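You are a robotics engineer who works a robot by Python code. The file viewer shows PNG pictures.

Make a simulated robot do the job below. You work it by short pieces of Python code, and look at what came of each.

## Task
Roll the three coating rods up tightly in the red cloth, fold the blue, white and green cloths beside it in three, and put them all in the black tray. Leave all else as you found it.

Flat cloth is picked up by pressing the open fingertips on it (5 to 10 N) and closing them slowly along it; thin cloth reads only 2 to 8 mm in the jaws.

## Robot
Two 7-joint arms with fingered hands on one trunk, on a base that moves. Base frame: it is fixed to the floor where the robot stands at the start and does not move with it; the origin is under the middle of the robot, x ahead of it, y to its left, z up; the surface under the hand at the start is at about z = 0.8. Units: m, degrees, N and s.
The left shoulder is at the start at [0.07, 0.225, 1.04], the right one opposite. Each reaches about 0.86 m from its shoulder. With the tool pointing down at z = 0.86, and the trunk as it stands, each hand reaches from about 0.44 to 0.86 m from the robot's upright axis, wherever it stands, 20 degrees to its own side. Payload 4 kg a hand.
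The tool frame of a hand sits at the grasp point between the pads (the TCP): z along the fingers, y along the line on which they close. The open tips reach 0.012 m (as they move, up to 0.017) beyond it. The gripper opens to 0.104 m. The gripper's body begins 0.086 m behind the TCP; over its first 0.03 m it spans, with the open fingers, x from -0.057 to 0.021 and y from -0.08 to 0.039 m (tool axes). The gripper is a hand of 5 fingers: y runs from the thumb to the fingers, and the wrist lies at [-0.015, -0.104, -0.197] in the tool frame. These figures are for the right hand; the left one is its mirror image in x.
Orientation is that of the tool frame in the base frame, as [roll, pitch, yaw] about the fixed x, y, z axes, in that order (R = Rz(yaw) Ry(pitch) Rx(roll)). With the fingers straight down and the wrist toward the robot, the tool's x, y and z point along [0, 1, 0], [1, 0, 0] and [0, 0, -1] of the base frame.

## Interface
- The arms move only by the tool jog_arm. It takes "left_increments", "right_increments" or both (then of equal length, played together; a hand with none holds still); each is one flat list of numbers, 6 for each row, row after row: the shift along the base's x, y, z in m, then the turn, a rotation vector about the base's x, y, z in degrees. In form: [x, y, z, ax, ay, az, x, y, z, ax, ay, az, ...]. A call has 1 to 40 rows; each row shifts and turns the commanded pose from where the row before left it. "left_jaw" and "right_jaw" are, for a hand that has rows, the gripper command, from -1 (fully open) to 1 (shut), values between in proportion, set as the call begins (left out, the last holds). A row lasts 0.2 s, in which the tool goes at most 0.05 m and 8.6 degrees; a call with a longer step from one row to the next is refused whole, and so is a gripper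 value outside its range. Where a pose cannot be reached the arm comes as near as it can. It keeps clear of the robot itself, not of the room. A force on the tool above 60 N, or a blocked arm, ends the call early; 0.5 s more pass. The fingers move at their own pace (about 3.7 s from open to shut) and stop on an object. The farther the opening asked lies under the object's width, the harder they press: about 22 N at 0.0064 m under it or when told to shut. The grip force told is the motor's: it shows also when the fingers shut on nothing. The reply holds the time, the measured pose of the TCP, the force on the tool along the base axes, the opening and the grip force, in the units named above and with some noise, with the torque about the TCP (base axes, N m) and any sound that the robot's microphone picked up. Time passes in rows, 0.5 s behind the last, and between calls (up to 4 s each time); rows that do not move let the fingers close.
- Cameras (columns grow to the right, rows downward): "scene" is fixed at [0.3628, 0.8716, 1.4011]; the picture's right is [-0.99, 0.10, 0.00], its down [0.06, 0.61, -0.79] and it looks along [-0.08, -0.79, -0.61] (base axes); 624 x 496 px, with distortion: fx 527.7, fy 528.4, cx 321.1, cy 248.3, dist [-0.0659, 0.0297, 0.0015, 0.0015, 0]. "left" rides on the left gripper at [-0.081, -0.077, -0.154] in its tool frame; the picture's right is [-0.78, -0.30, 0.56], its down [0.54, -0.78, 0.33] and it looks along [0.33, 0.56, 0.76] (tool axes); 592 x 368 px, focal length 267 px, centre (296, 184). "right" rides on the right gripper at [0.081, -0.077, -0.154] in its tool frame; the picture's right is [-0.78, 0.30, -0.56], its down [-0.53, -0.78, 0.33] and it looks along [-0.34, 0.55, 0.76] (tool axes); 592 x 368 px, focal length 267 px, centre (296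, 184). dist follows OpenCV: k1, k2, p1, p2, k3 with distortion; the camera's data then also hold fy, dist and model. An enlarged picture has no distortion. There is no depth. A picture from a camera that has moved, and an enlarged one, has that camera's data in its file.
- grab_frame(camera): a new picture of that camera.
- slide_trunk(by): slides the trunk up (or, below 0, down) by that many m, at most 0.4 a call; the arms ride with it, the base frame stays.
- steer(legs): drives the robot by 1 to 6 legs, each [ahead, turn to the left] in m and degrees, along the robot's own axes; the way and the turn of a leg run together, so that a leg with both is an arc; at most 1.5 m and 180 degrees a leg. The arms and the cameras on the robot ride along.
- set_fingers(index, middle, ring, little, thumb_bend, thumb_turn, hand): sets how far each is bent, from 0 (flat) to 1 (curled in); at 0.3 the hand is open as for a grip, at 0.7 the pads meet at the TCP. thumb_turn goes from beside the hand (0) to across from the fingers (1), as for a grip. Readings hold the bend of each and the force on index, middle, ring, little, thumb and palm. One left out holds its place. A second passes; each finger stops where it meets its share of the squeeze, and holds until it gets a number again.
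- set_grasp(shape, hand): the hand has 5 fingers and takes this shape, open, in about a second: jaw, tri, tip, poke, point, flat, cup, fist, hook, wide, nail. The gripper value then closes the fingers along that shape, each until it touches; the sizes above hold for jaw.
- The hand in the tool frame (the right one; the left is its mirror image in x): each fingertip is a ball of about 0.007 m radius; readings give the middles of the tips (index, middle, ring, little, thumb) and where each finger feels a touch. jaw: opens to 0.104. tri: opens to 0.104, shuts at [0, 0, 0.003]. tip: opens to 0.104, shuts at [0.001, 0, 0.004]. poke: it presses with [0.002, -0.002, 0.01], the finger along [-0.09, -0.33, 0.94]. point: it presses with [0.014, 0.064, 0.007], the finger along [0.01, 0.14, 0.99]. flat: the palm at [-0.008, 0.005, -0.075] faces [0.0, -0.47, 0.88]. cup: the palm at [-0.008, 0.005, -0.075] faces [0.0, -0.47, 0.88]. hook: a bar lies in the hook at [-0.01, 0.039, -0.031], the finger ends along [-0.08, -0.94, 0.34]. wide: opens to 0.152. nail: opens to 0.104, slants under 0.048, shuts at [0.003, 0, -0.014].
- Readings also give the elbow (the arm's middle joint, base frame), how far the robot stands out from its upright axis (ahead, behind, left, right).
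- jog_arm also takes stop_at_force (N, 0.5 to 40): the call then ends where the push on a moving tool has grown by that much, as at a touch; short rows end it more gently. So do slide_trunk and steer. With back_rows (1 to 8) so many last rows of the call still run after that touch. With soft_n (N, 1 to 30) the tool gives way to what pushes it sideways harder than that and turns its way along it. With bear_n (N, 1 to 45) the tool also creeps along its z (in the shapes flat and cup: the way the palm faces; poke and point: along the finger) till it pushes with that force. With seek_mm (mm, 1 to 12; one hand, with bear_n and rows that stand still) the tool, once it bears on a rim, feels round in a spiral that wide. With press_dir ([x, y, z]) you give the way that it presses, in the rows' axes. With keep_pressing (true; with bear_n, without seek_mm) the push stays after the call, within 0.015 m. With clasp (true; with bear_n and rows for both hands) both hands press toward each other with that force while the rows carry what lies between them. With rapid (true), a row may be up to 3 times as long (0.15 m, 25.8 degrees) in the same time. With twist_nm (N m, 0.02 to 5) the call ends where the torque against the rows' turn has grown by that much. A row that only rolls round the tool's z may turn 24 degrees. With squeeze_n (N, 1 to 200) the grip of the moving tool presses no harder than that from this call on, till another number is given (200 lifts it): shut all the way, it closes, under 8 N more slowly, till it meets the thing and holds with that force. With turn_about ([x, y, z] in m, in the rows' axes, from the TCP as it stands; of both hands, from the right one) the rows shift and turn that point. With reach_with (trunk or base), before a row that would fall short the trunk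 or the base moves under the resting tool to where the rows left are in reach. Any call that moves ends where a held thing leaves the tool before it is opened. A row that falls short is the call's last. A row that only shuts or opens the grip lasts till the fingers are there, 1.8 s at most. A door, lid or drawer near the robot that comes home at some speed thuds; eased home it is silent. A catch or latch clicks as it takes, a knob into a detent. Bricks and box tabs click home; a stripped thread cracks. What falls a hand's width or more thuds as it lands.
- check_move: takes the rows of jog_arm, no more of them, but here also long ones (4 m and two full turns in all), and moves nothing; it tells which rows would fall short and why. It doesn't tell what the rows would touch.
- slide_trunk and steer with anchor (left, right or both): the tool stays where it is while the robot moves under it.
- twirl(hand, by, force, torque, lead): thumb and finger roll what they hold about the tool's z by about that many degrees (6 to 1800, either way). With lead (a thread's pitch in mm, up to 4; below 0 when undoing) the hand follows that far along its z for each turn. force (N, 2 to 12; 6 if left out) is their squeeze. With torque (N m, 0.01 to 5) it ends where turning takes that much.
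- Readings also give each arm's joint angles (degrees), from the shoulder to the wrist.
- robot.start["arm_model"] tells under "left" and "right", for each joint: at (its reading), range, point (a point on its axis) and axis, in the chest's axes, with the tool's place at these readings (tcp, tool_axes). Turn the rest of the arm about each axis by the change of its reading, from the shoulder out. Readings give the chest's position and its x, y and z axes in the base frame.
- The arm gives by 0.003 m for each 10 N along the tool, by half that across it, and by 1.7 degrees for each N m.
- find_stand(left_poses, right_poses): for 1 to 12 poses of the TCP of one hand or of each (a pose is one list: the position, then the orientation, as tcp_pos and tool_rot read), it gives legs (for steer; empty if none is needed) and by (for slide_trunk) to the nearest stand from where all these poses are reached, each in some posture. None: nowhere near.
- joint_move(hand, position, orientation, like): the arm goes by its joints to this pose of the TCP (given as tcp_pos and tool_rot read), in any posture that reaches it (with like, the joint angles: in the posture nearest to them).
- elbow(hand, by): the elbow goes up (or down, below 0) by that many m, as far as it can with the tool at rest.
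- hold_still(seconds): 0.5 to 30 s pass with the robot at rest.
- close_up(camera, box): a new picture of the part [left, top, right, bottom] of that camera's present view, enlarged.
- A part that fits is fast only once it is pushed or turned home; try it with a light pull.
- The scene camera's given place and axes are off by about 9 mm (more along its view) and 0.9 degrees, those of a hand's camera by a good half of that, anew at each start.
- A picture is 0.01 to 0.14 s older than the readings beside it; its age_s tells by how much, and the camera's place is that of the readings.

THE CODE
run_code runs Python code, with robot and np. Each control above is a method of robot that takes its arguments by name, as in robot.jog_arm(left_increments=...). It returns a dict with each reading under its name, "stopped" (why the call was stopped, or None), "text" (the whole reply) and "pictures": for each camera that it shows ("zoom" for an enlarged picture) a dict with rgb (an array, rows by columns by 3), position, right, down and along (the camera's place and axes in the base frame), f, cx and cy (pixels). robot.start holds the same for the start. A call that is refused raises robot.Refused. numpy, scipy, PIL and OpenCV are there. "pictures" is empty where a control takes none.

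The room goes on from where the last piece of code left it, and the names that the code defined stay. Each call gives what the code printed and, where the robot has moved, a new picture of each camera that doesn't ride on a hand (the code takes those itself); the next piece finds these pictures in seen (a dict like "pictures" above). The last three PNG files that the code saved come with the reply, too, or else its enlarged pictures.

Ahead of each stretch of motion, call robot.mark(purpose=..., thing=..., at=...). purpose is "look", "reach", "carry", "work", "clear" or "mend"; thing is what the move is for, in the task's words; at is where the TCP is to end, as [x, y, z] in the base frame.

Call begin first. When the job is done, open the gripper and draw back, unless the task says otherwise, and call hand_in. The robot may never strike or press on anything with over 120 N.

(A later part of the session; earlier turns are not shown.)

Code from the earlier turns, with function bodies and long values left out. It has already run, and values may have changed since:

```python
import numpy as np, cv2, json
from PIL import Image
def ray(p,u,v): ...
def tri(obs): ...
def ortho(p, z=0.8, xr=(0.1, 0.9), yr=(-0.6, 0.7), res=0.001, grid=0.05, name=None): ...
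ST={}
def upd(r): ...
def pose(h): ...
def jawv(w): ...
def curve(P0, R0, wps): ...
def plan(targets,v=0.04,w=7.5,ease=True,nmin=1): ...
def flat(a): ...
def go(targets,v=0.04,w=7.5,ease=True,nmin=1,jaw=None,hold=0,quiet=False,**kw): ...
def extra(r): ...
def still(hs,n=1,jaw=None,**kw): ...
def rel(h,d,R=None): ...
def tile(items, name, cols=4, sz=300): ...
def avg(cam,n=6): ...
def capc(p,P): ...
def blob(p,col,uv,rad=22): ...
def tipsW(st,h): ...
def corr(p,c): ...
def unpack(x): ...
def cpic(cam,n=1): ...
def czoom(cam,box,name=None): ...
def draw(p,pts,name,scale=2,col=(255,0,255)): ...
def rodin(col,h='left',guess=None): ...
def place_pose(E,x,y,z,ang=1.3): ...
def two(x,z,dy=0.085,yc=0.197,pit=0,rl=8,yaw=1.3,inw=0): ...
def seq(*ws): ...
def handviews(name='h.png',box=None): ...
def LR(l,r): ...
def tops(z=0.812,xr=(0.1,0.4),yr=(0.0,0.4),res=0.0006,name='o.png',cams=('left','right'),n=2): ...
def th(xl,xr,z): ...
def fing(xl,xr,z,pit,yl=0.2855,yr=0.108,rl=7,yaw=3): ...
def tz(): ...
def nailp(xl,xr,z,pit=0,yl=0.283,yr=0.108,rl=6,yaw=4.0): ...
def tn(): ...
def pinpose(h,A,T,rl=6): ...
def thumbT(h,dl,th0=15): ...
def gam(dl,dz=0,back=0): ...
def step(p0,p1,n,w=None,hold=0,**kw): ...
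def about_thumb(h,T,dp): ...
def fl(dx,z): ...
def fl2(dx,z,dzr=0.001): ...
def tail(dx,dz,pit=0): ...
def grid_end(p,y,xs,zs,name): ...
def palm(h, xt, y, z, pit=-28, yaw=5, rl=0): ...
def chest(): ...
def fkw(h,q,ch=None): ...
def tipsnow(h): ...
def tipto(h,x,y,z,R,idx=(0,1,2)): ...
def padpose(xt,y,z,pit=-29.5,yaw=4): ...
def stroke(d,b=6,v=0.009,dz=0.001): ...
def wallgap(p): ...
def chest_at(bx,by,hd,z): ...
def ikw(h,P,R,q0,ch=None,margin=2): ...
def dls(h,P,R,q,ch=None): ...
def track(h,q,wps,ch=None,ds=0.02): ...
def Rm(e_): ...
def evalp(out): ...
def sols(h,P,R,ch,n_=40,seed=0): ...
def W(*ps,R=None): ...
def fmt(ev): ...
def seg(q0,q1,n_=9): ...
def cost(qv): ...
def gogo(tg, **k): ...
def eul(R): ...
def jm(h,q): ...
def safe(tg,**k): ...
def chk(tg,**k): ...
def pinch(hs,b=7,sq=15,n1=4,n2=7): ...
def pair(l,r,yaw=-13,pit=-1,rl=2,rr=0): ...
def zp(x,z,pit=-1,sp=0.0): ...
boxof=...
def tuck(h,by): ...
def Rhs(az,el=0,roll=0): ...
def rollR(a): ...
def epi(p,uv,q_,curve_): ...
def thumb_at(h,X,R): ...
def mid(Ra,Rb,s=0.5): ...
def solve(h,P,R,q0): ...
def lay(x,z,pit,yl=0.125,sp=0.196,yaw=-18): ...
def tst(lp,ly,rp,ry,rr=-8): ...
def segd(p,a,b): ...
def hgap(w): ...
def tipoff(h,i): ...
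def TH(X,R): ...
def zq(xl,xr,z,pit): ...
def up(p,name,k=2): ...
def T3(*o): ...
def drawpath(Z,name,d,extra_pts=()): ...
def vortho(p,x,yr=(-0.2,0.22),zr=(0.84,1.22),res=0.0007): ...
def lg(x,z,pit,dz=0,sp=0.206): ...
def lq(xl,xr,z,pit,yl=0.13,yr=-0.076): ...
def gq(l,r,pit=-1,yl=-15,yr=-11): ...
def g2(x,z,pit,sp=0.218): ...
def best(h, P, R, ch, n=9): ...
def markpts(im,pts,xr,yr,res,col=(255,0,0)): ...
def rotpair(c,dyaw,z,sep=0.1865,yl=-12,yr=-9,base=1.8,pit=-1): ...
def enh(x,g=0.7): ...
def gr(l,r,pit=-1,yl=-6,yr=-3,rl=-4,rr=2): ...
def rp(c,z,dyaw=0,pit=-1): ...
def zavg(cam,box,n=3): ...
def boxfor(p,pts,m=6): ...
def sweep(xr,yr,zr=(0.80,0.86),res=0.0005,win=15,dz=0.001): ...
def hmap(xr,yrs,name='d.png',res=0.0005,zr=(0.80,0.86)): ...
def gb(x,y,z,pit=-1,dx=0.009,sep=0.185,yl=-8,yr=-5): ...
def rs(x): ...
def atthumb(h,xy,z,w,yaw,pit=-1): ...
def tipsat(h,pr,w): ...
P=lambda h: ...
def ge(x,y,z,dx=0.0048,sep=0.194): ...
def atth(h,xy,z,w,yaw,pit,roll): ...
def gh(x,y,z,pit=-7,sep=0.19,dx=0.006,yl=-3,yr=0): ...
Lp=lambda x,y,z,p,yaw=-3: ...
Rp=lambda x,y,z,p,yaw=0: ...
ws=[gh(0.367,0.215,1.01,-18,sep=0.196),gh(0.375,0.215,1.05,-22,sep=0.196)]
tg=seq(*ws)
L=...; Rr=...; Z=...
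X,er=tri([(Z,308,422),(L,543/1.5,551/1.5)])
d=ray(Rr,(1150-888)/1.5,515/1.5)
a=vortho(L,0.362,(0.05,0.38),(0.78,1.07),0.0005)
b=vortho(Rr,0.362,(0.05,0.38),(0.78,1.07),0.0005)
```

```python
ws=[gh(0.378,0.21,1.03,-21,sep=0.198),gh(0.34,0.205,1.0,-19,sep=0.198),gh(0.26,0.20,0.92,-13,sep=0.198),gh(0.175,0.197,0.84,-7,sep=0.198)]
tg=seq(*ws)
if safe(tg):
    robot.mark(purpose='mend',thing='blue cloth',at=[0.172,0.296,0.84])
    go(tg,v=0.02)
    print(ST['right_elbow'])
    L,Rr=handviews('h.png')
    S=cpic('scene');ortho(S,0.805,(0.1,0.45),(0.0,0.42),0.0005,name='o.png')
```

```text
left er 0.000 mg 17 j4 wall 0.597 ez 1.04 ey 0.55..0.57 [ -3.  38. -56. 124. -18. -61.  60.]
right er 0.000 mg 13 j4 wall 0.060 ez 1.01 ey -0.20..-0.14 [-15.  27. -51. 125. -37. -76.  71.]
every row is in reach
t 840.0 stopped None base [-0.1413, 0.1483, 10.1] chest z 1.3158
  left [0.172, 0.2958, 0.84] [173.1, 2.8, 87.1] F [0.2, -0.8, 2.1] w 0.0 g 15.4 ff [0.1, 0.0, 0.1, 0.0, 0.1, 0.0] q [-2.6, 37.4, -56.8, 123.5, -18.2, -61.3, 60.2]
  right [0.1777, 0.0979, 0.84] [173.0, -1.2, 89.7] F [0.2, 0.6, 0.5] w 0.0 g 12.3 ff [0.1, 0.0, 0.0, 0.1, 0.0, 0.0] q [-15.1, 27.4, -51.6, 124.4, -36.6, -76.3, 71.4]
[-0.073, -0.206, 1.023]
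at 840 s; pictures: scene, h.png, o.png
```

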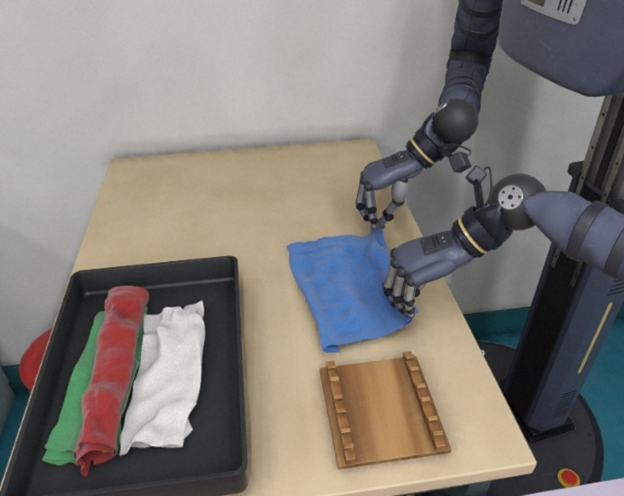

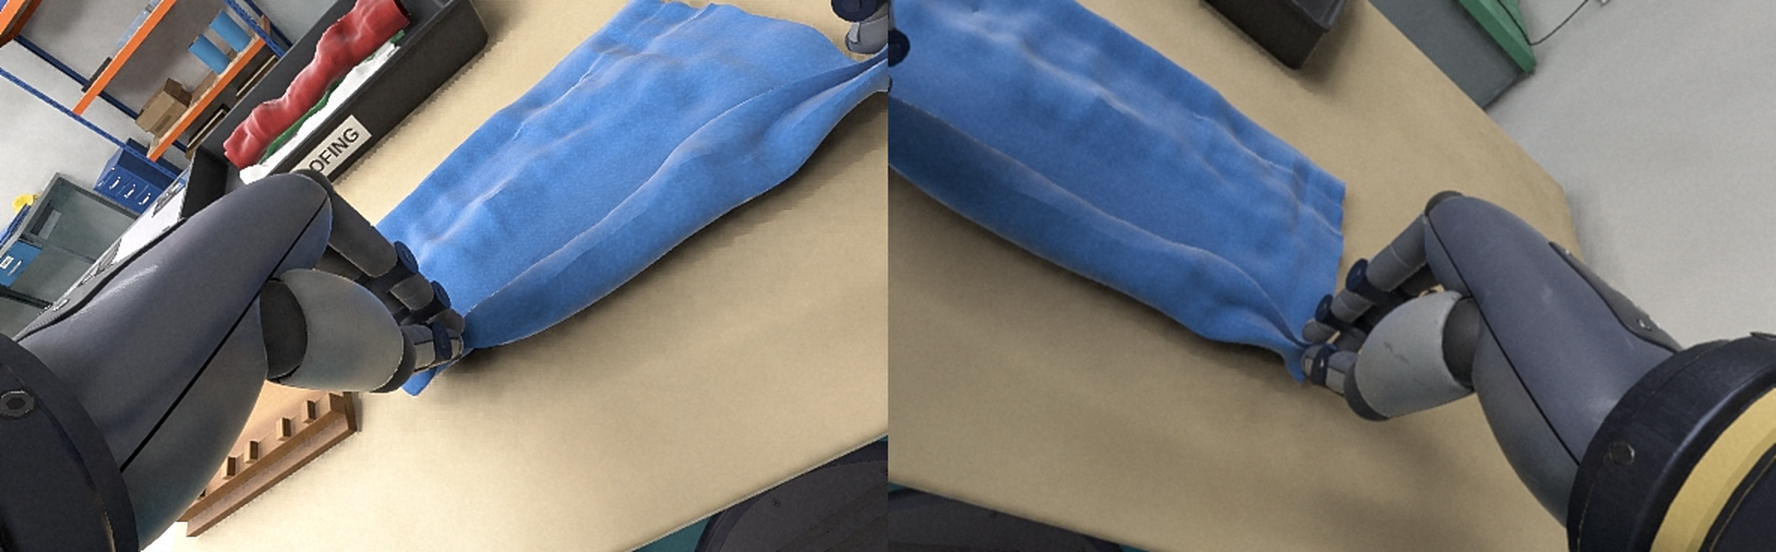

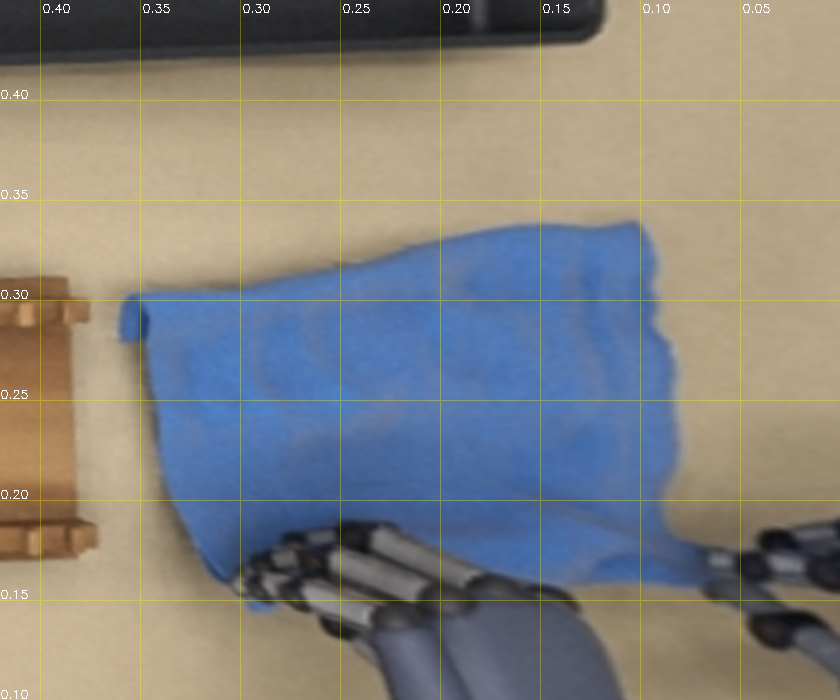

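```python
wp=0.036
tg0=seq(gh(0.165,0.197,0.836,-7,sep=0.198))
ws=[gh(0.175,0.20,0.865,-5,sep=0.198),gh(0.24,0.212,0.875,-2,sep=0.196),gh(0.261,0.214,0.862,-1,sep=0.196,dx=0.002)]
if safe(seq(gh(0.165,0.197,0.836,-7,sep=0.198),*ws)):
    robot.mark(purpose='clear',thing='blue cloth',at=[0.162,0.296,0.836])
    gogo(tg0,v=0.004,hold=2,jaw={'left':jawv(wp),'right':jawv(wp)})
    robot.mark(purpose='reach',thing='blue cloth',at=[0.26,0.312,0.815])
    gogo(seq(*ws),v=0.025)
    print(ST['right_elbow'])
    L,Rr=handviews('h.png')
    S=cpic('scene')
    xr=(0.10,0.37);yr=(0.06,0.38);res=0.0005
    ims=[ortho(p,0.804,xr,yr,res,grid=0.02) for p in (L,Rr,S)]
    for im in ims:
        markpts(im,tipsW(ST,'left'),xr,yr,res);markpts(im,tipsW(ST,'right'),xr,yr,res)
    Image.fromarray(np.hstack(ims)).save('o.png')
    Z=czoom('scene',[300,280,440,370],'z.png')
```

```text
left er 0.000 mg 16 j4 wall 0.597 ez 1.04 ey 0.56..0.58 [ 14.  33. -53. 116.   5. -67.  49.]
right er 0.000 mg 15 j4 wall 0.057 ez 1.00 ey -0.21..-0.16 [ -1.  22. -44. 120. -17. -83.  59.]
every row is in reach
t 841.3 stopped None base [-0.1413, 0.1483, 10.1] chest z 1.3158
  left [0.162, 0.2956, 0.836] [173.0, 3.3, 87.1] F [-0.2, -0.1, 1.9] w 0.0355 g 0.1 ff [0.0, 0.1, 0.0, 0.0, 0.0, 0.1] q [-4.4, 38.1, -56.8, 123.7, -19.7, -60.0, 61.4]
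  right [0.1681, 0.0986, 0.8358] [173.0, -0.7, 90.2] F [0.6, -0.4, 0.5] w 0.0362 g 0.0 ff [0.0, 0.0, 0.0, 0.0, 0.1, 0.0] q [-16.1, 27.3, -52.5, 124.0, -38.3, -76.1, 71.8]
t 843.1 stopped None base [-0.1413, 0.1483, 10.1] chest z 1.3154
  left [0.2598, 0.3126, 0.8621] [178.8, 3.0, 86.8] F [0.3, 0.0, 0.0] w 0.0355 g 0.0 ff [0.0, 0.0, 0.1, 0.0, 0.0, 0.1] q [13.9, 33.6, -53.1, 116.0, 5.2, -67.0, 49.5]
  right [0.2624, 0.1153, 0.8623] [179.0, -1.3, 90.2] F [-0.9, -0.8, 0.7] w 0.0362 g 0.0 ff [0.0, 0.0, 0.0, 0.1, 0.0, 0.1] q [-0.8, 22.2, -43.6, 120.2, -16.1, -82.3, 58.6]
[-0.003, -0.167, 1.005]
at 843 s; pictures: scene, h.png, o.png, z.png
```

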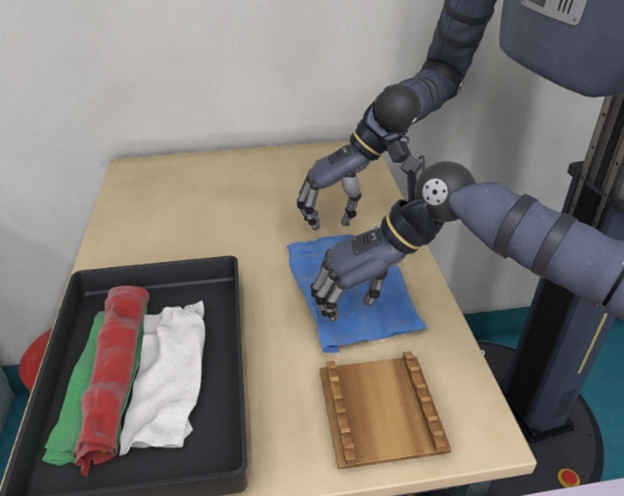

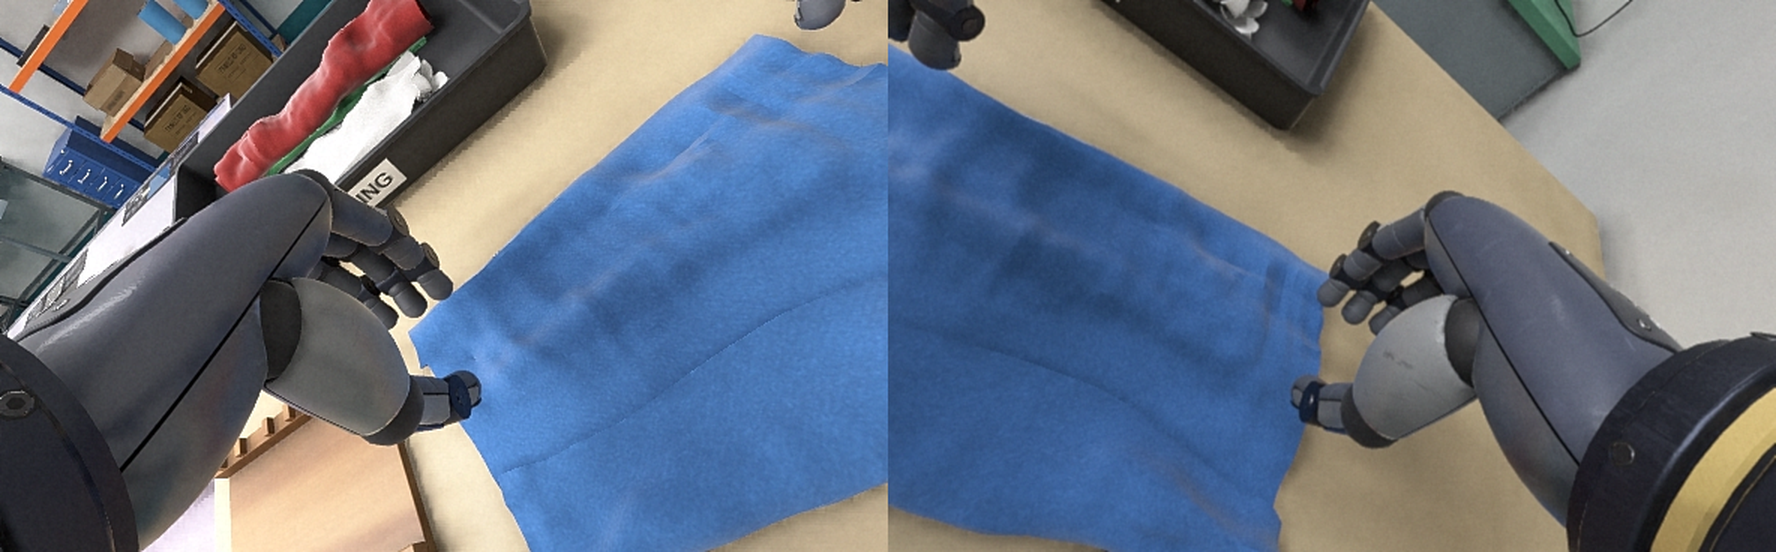

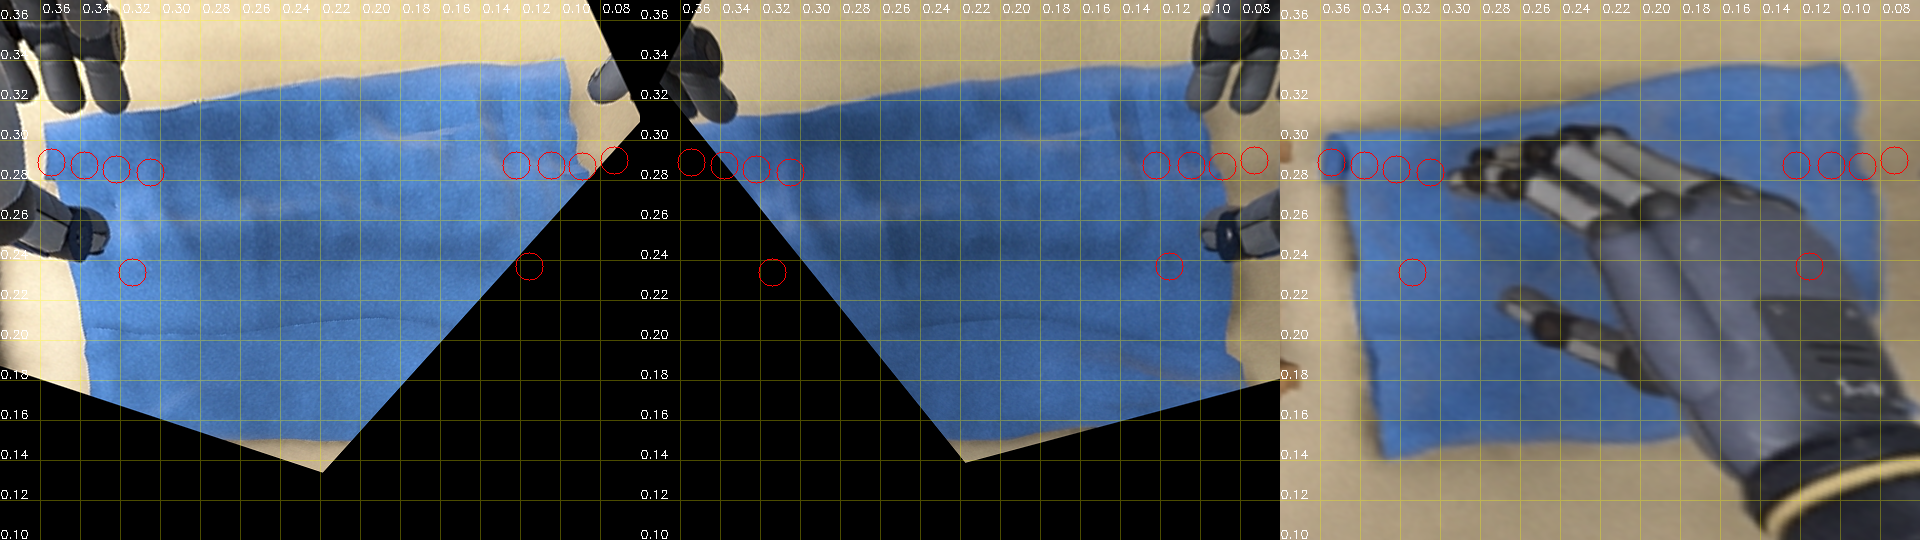

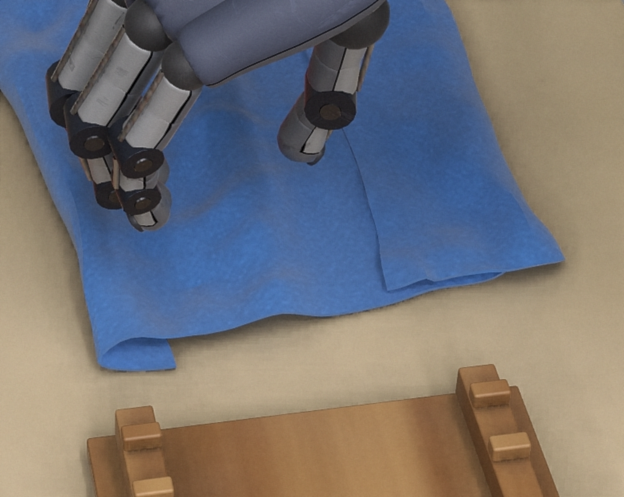

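```python
w=gh(0.257,0.214,0.817,-1,sep=0.196,dx=0.002)
if safe(seq(w)):
    gogo(seq(w),v=0.015)
    robot.mark(purpose='work',thing='blue cloth',at=[0.256,0.312,0.812])
    pinch(['left','right'],b=8,sq=12,n1=4,n2=7)
    if ST['left_grasp_force']>8 and ST['right_grasp_force']>8:
        go(seq(gh(0.257,0.214,0.875,-3,sep=0.196,dx=0.002)),v=0.015)
    L,Rr=handviews('h.png')
    Z=czoom('scene',[270,200,440,370],'z.png')
    for h in ('left','right'): print(h,tipsW(ST,h).round(3).tolist())
```

```text
left er 0.000 mg 30 j4 wall 0.609 ez 1.04 ey 0.56..0.56 [ 11.  32. -54. 109.   1. -60.  51.]
right er 0.000 mg 26 j4 wall 0.095 ez 1.00 ey -0.17..-0.17 [ -3.  22. -45. 113. -19. -75.  62.]
every row is in reach
t 844.6 stopped None base [-0.1413, 0.1483, 10.1] chest z 1.3154
  left [0.2563, 0.3118, 0.8164] [178.9, 3.0, 86.9] F [0.9, 0.6, 1.4] w 0.0355 g 0.0 ff [0.0, 0.0, 0.0, 0.0, 0.1, 0.0] q [11.0, 32.1, -54.1, 109.1, 1.2, -59.8, 50.5]
  right [0.2573, 0.1163, 0.8167] [179.1, -0.7, 89.7] F [0.3, 0.0, 2.2] w 0.0362 g 0.0 ff [0.0, 0.0, 0.0, 0.1, 0.0, 0.0] q [-2.9, 21.2, -44.7, 112.9, -19.7, -75.5, 61.9]
t 845.9 stopped None base [-0.1413, 0.1483, 10.1] chest z 1.3155
  left [0.2565, 0.3114, 0.8143] [178.8, 3.0, 86.8] F [0.2, 0.4, 6.5] w 0.0358 g 0.0 ff [0.1, 0.0, 0.0, 0.1, 0.0, 0.1] q [11.0, 31.9, -54.1, 108.5, 1.1, -59.4, 50.4]
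  right [0.2571, 0.1164, 0.8129] [179.1, -0.8, 89.7] F [-0.1, -1.2, 7.6] w 0.0356 g 0.1 ff [0.0, 0.0, 0.0, 0.0, 0.1, 0.0] q [-3.0, 21.1, -44.7, 112.0, -19.9, -74.8, 62.1]
left [0.8111 0.8107 0.8129 0.81  ]
right [0.8093 0.8094 0.8135 0.8093]
t 849.2 stopped None base [-0.1413, 0.1483, 10.1] chest z 1.3155
  left [0.2568, 0.3109, 0.8138] [178.5, 3.0, 86.8] F [2.0, -0.6, 7.3] w 0.0 g 12.1 ff [0.0, 0.1, 0.0, 0.0, 0.1, 0.0] q [10.8, 31.8, -54.0, 108.4, 0.6, -59.0, 50.5]
  right [0.2575, 0.1171, 0.8129] [178.8, -1.1, 89.7] F [0.2, -0.4, 9.7] w 0.0 g 12.7 ff [0.1, 0.0, 0.1, 0.0, 0.0, 0.1] q [-3.1, 21.2, -44.6, 112.1, -20.0, -74.3, 62.3]
left [[0.261, 0.304, 0.809], [0.258, 0.321, 0.811], [0.258, 0.338, 0.814], [0.253, 0.312, 0.812]]
right [[0.261, 0.123, 0.809], [0.259, 0.107, 0.81], [0.256, 0.09, 0.813], [0.254, 0.115, 0.81]]
t 850.9 stopped None base [-0.1413, 0.1483, 10.1] chest z 1.3154
  left [0.2546, 0.3133, 0.8708] [177.8, 3.0, 87.3] F [0.4, 0.4, 1.3] w 0.0 g 2.9 ff [0.1, 0.0, 0.0, 0.0, 0.0, 0.0] q [12.0, 33.8, -51.7, 118.5, 3.6, -67.8, 49.5]
  right [0.2579, 0.1152, 0.8716] [177.2, -0.9, 90.1] F [0.0, 0.6, -1.1] w 0.0 g 3.2 ff [0.1, 0.0, 0.0, 0.0, 0.0, 0.0] q [-2.6, 21.3, -43.5, 122.2, -19.5, -82.9, 57.7]
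left [[0.259, 0.306, 0.867], [0.257, 0.324, 0.867], [0.259, 0.339, 0.869], [0.262, 0.357, 0.881], [0.251, 0.314, 0.869]]
right [[0.262, 0.122, 0.868], [0.262, 0.105, 0.868], [0.261, 0.088, 0.871], [0.263, 0.072, 0.882], [0.254, 0.114, 0.868]]
at 851 s; pictures: scene, h.png, z.png
```

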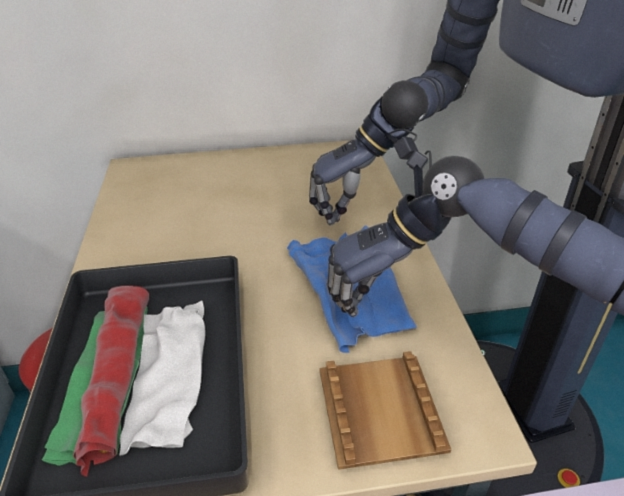

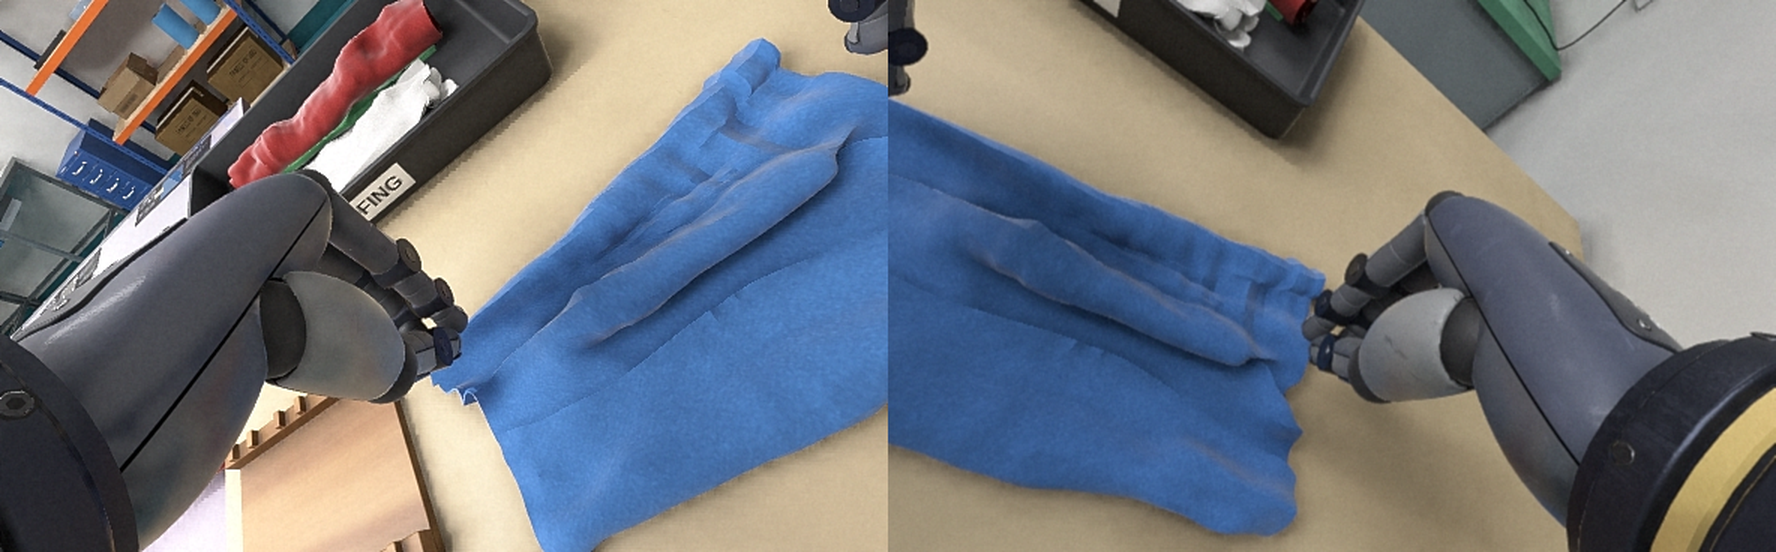

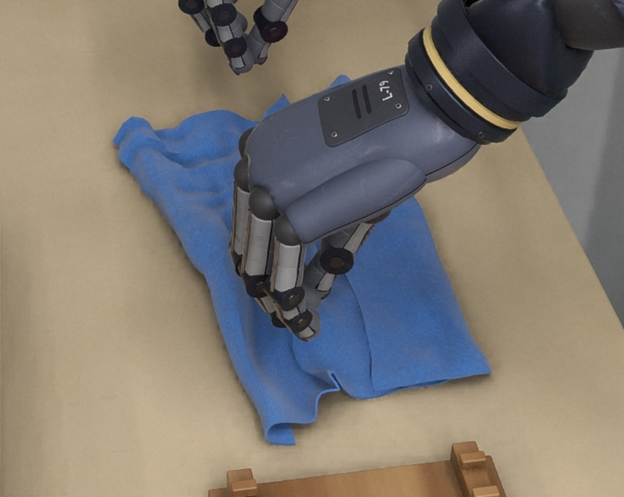

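```python
import linecache,re
ks=sorted([k for k in linecache.cache if re.fullmatch(r'code\d+',k)],key=lambda s:int(s[4:]))
print(len(ks),ks[0],ks[-1])
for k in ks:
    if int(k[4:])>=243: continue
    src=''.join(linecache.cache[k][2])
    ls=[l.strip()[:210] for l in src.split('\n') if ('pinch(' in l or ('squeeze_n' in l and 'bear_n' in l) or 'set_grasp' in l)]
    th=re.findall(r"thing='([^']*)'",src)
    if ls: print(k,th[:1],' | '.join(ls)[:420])
```

```text
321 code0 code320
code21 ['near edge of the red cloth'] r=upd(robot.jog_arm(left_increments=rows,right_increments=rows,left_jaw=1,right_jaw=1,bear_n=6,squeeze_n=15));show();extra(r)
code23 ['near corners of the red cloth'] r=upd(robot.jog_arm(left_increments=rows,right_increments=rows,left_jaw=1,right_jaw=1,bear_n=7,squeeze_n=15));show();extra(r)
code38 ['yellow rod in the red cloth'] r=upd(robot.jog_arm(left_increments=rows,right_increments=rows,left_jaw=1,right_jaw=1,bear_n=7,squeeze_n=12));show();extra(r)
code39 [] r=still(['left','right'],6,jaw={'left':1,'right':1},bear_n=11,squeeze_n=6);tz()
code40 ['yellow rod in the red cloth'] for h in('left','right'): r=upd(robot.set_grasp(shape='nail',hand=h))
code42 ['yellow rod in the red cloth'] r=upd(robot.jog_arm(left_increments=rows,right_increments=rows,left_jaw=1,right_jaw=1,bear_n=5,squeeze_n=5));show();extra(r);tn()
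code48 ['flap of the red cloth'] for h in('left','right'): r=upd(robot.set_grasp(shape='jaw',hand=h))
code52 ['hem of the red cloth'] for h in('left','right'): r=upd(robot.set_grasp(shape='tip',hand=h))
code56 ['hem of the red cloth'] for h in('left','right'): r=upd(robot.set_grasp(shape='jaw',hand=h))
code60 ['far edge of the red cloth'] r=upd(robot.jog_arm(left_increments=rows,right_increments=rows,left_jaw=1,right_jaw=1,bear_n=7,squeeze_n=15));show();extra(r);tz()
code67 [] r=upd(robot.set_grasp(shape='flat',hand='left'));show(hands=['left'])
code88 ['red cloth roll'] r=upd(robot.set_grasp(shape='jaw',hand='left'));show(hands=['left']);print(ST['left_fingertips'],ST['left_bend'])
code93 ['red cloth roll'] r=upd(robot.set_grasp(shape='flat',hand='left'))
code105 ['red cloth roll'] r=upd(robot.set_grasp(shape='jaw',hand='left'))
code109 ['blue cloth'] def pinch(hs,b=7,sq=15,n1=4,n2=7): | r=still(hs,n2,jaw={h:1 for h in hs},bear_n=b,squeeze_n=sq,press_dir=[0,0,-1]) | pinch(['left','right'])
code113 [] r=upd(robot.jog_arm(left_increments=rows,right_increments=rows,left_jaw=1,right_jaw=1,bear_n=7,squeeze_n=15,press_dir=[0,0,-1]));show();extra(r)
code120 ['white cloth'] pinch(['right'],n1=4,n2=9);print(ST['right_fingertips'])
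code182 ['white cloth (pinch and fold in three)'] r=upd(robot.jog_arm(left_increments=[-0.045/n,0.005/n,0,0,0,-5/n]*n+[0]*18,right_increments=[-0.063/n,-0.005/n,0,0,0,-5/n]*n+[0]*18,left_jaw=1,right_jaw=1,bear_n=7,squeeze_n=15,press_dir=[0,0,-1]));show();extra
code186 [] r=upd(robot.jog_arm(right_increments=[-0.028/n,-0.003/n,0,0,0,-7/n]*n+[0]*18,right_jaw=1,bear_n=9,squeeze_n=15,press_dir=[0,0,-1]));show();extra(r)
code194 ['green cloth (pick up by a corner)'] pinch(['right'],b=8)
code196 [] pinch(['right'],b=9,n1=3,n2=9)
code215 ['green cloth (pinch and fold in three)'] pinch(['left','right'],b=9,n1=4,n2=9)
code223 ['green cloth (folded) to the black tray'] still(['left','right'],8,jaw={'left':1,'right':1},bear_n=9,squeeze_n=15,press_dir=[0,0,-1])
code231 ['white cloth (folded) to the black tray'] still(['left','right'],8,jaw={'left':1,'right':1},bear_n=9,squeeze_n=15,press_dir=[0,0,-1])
at 851 s; pictures: none, as the robot has not moved
```

```python
S=czoom('scene',[275,205,440,365])
xr=(0.13,0.36);yr=(0.06,0.38);res=0.0005
ims=[ortho(p,0.805,xr,yr,res,grid=0.02) for p in (L,Rr,S)]
Image.fromarray(np.hstack(ims)).save('o.png')
c=czoom('right',boxof(Rr,[0.255,0.125,0.81],95))
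d=czoom('left',boxof(L,[0.25,0.305,0.81],95))
Image.fromarray(np.hstack([rs(d),rs(c)])).save('z2.png')
Z=czoom('scene',[320,300,400,360],'z.png')
```

```text
at 851 s; pictures: o.png, z2.png, z.png
```

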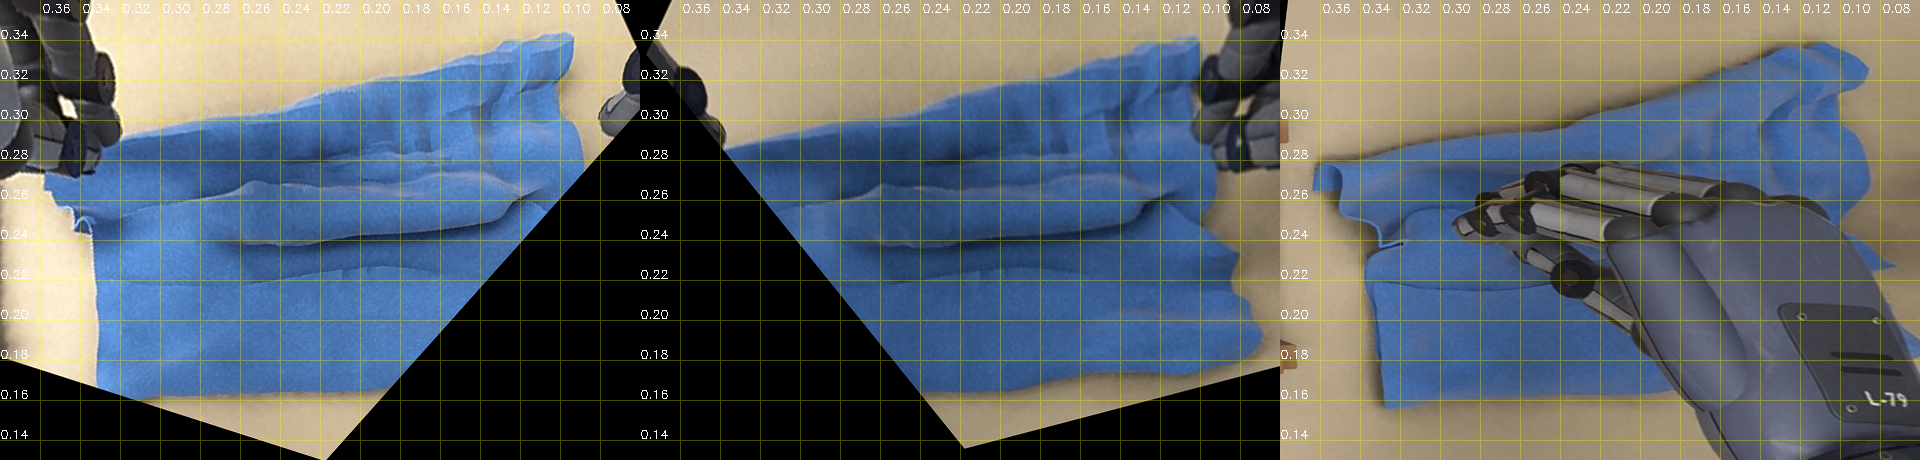

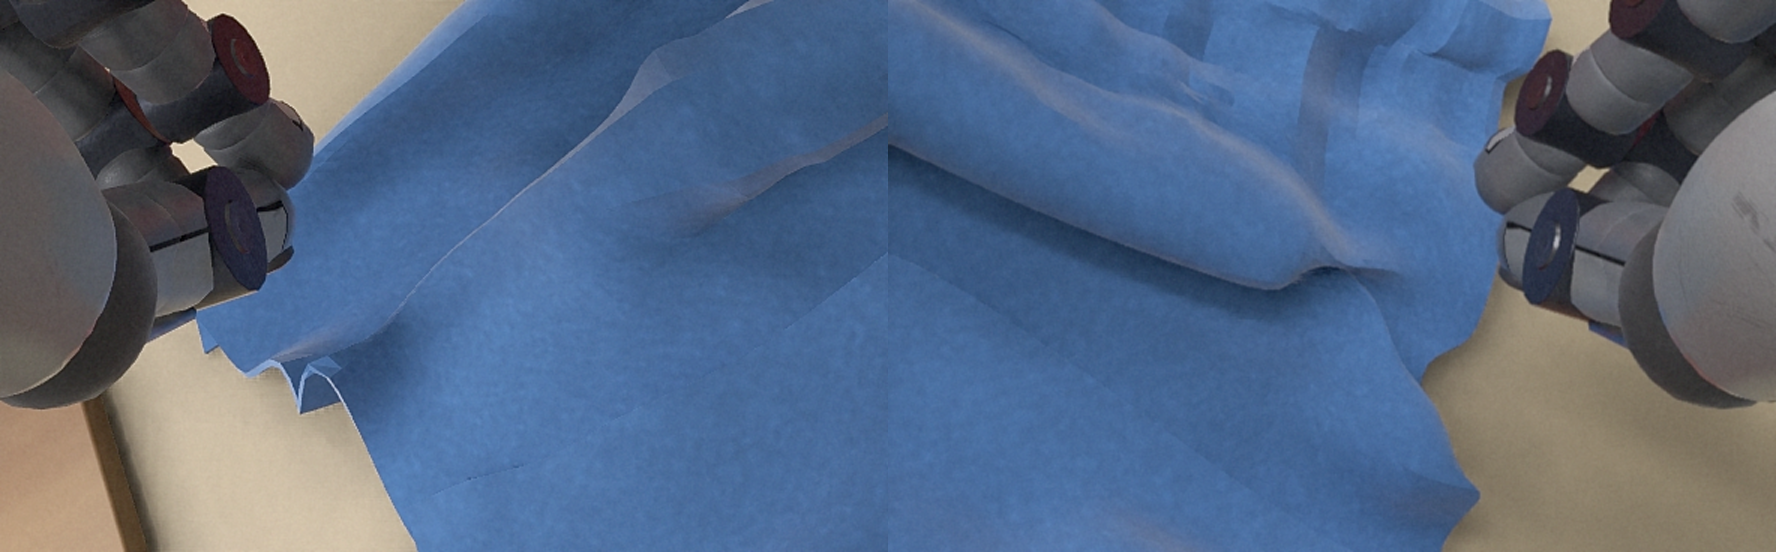

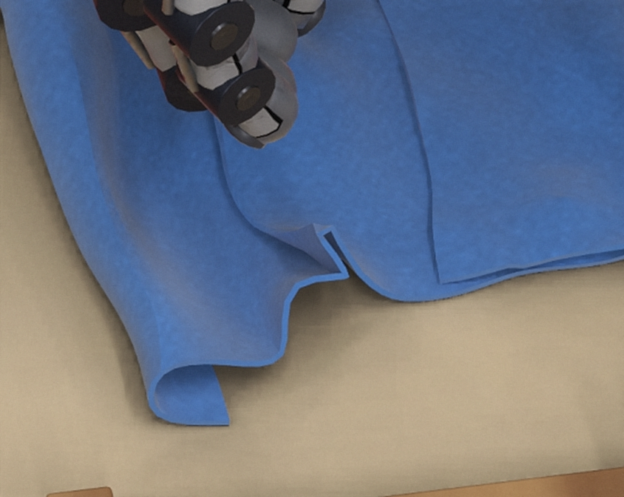

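```python
wl,wr=0.031,0.05
mk=lambda z:LR(atth('left',(0.227,0.313),z,wl,-3,-1.5,-3),atth('right',(0.2315,0.121),z,wr,0,-1.5,1))
g0,g1=mk(0.85),mk(0.816)
print(hgap(g1),tipsat('left',g1['left'],wl).round(3),tipsat('right',g1['right'],wr).round(3))
if safe(seq(g0,g1)):
    robot.mark(purpose='mend',thing='blue cloth',at=g1['left'][0].round(3).tolist())
    gogo(seq(g0),v=0.005,hold=3,jaw={'left':jawv(wl),'right':jawv(wr)})
    gogo(seq(g1),v=0.013)
    Za=czoom('scene',[320,300,400,360],'za.png')
    pinch(['left','right'],b=9,sq=15,n1=4,n2=9)
    L,Rr=handviews('h.png')
    Z=czoom('scene',[270,200,440,370],'z.png')
```

```text
[0.016 0.083 0.081] [[0.272 0.305 0.813]
 [0.273 0.322 0.812]
 [0.275 0.338 0.815]
 [0.227 0.313 0.812]] [[0.296 0.127 0.813]
 [0.296 0.11  0.813]
 [0.297 0.093 0.816]
 [0.232 0.121 0.812]]
left er 0.000 mg 27 j4 wall 0.609 ez 1.03 ey 0.56..0.56 [  9.  32. -53. 110.  -0. -60.  51.]
right er 0.000 mg 24 j4 wall 0.101 ez 1.00 ey -0.16..-0.16 [ -3.  20. -44. 112. -20. -74.  61.]
every row is in reach
t 853.0 stopped None base [-0.1413, 0.1483, 10.1] chest z 1.3149
  left [0.2504, 0.3115, 0.85] [178.3, 3.1, 87.0] F [0.1, 1.4, 0.1] w 0.0308 g 0.1 ff [0.0, 0.1, 0.0, 0.0, 0.1, 0.0] q [10.7, 33.3, -52.3, 115.7, 2.3, -65.0, 49.7]
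  right [0.2649, 0.1215, 0.8498] [178.3, -1.0, 90.0] F [-0.1, -1.2, 2.1] w 0.0499 g 0.1 ff [0.0, 0.0, 0.0, 0.0, 0.0, 0.0] q [-1.2, 20.7, -44.0, 117.4, -18.5, -80.2, 59.1]
t 854.3 stopped None base [-0.1413, 0.1483, 10.1] chest z 1.3155
  left [0.2507, 0.3121, 0.8156] [178.3, 3.1, 87.0] F [0.5, 0.3, 2.3] w 0.0308 g 0.1 ff [0.1, 0.0, 0.1, 0.0, 0.0, 0.0] q [9.6, 32.5, -53.8, 109.9, -0.3, -59.2, 51.1]
  right [0.2634, 0.1207, 0.8156] [178.8, -1.0, 90.0] F [1.0, -0.7, 1.3] w 0.0499 g 0.0 ff [0.0, 0.0, 0.0, 0.0, 0.0, 0.0] q [-2.4, 20.4, -44.3, 111.7, -19.6, -74.6, 61.3]
t 855.5 stopped None base [-0.1413, 0.1483, 10.1] chest z 1.3156
  left [0.2508, 0.3113, 0.8142] [178.3, 3.1, 87.0] F [0.2, 0.4, 8.2] w 0.032 g 0.0 ff [0.0, 0.0, 0.0, 0.1, 0.2, 0.1] q [9.7, 32.2, -53.8, 109.4, -0.3, -59.0, 51.0]
  right [0.2634, 0.1208, 0.8127] [178.9, -1.2, 90.0] F [0.0, -0.2, 6.6] w 0.05 g 0.0 ff [0.0, 0.1, 0.0, 0.1, 0.1, 0.0] q [-2.4, 20.4, -44.1, 111.1, -19.4, -74.0, 61.4]
left [0.8114 0.8104 0.8133 0.81  ]
right [0.8089 0.8098 0.8128 0.8103]
t 859.9 stopped None base [-0.1413, 0.1483, 10.1] chest z 1.3156
  left [0.2503, 0.3108, 0.8145] [178.3, 2.8, 86.9] F [0.3, -0.3, 8.9] w 0.0 g 15.0 ff [0.0, 0.0, 0.1, 0.1, 0.0, 0.0] q [9.7, 32.0, -53.8, 109.4, -0.6, -59.3, 50.8]
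  right [0.2633, 0.1209, 0.8123] [178.6, -1.1, 90.0] F [0.2, -0.1, 8.7] w 0.0 g 15.0 ff [0.1, 0.0, 0.0, 0.1, 0.0, 0.0] q [-2.5, 20.2, -44.2, 110.9, -19.9, -73.7, 61.5]
left [[0.252, 0.305, 0.811], [0.254, 0.322, 0.81], [0.251, 0.338, 0.812], [0.239, 0.312, 0.811]]
right [[0.262, 0.128, 0.809], [0.262, 0.111, 0.809], [0.263, 0.094, 0.811], [0.247, 0.122, 0.809]]
at 860 s; pictures: scene, za.png, h.png, z.png
```

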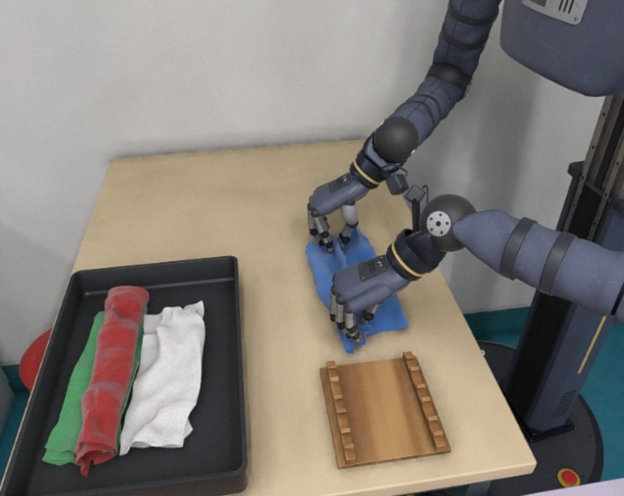

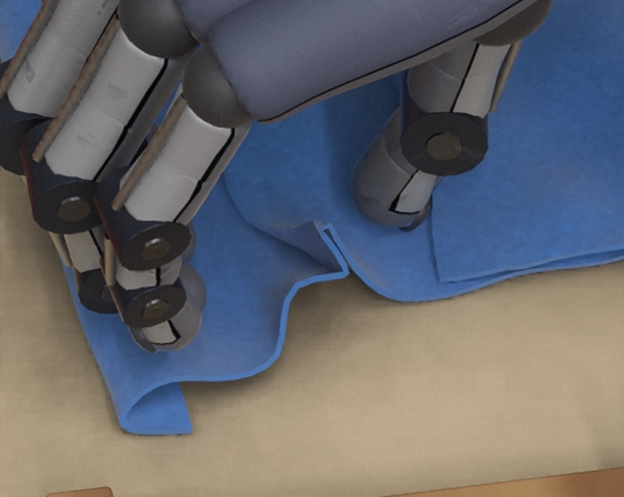

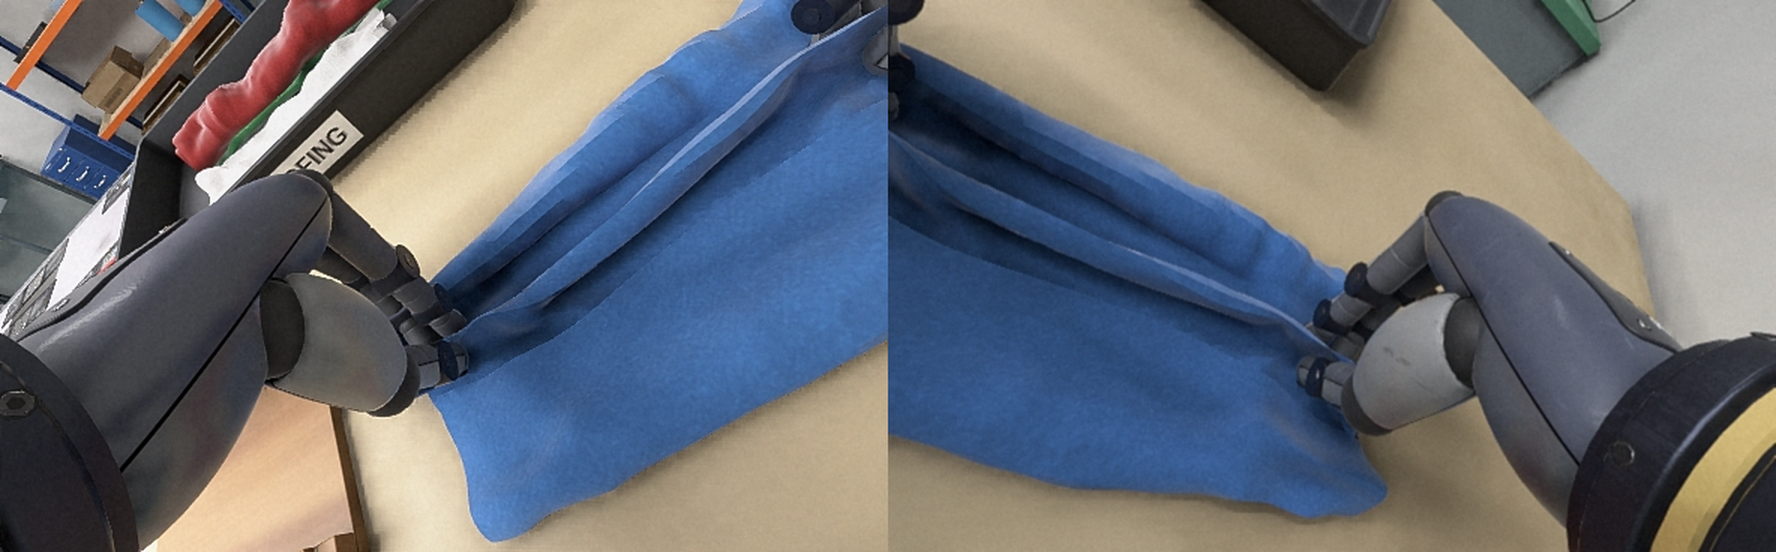

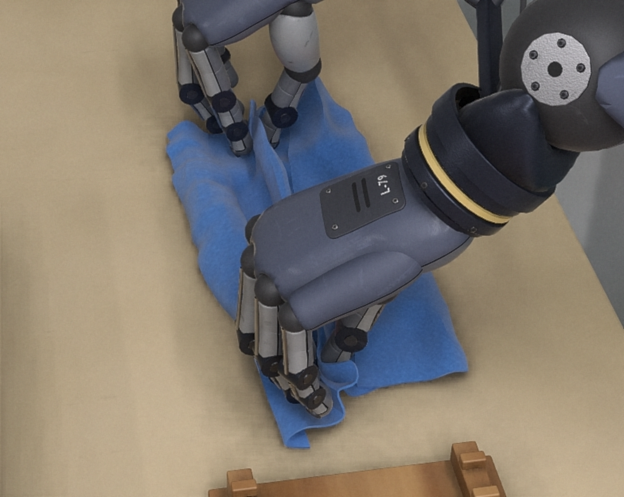

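```python
def gz(x,y,z,pit,dx=0.008,sep=0.19): return gh(x,y,z,pit,sep=sep,dx=dx)
robot.mark(purpose='carry',thing='blue cloth',at=[0.47,0.468,1.0])
ws=[gz(0.259,0.216,0.85,-3,0.012),gz(0.268,0.217,0.90,-7,0.01)]
if safe(seq(*ws)):
    go(seq(*ws),v=0.016)
    Z1=czoom('scene',[260,180,440,370],'z1.png')
    if min(ST['left_grasp_force'],ST['right_grasp_force'])>10:
        ws=[gz(0.295,0.225,0.96,-12),gz(0.33,0.24,1.01,-16)]
        if safe(seq(*ws)): go(seq(*ws),v=0.02)
    L,Rr=handviews('h.png')
    Z=czoom('scene',[230,150,420,380],'z.png')
```

```text
left er 0.000 mg 22 j4 wall 0.608 ez 1.04 ey 0.56..0.57 [ 12.  34. -51. 122.   1. -68.  50.]
right er 0.000 mg 20 j4 wall 0.103 ez 1.00 ey -0.16..-0.16 [ -0.  20. -44. 124. -22. -84.  57.]
every row is in reach
t 861.9 stopped None base [-0.1413, 0.1483, 10.1] chest z 1.3159
  left [0.2631, 0.3132, 0.8965] [173.2, 3.1, 87.0] F [-0.7, -0.3, 0.9] w 0.0 g 15.5 ff [0.0, 0.0, 0.0, 0.0, 0.0, 0.1] q [11.4, 34.3, -50.4, 121.8, 0.7, -67.4, 49.8]
  right [0.2731, 0.1214, 0.8956] [173.3, -0.6, 90.1] F [0.2, -1.0, -1.6] w 0.0 g 15.2 ff [0.0, 0.0, 0.0, 0.0, 0.0, 0.0] q [-0.6, 20.3, -44.2, 123.5, -22.4, -84.2, 57.0]
left er 0.000 mg 17 j4 wall 0.612 ez 1.04 ey 0.57..0.58 [ 22.  35. -44. 127.   8. -73.  46.]
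right er 0.000 mg 15 j4 wall 0.109 ez 1.00 ey -0.15..-0.11 [ 13.  14. -43. 128. -23. -95.  49.]
every row is in reach
t 864.9 stopped None base [-0.1413, 0.1483, 10.1] chest z 1.315
  left [0.3259, 0.335, 1.0097] [164.1, 3.1, 87.0] F [-0.5, -0.3, 1.5] w 0.0 g 15.1 ff [0.0, 0.1, 0.0, 0.1, 0.0, 0.1] q [22.5, 34.9, -43.9, 127.2, 8.7, -73.0, 46.4]
  right [0.334, 0.1451, 1.0101] [163.8, -1.2, 89.9] F [-1.4, -0.4, -1.2] w 0.0 g 14.0 ff [0.0, 0.1, 0.0, 0.0, 0.0, 0.0] q [12.8, 13.8, -42.7, 128.1, -23.2, -94.4, 48.6]
at 866 s; pictures: scene, z1.png, h.png, z.png
```

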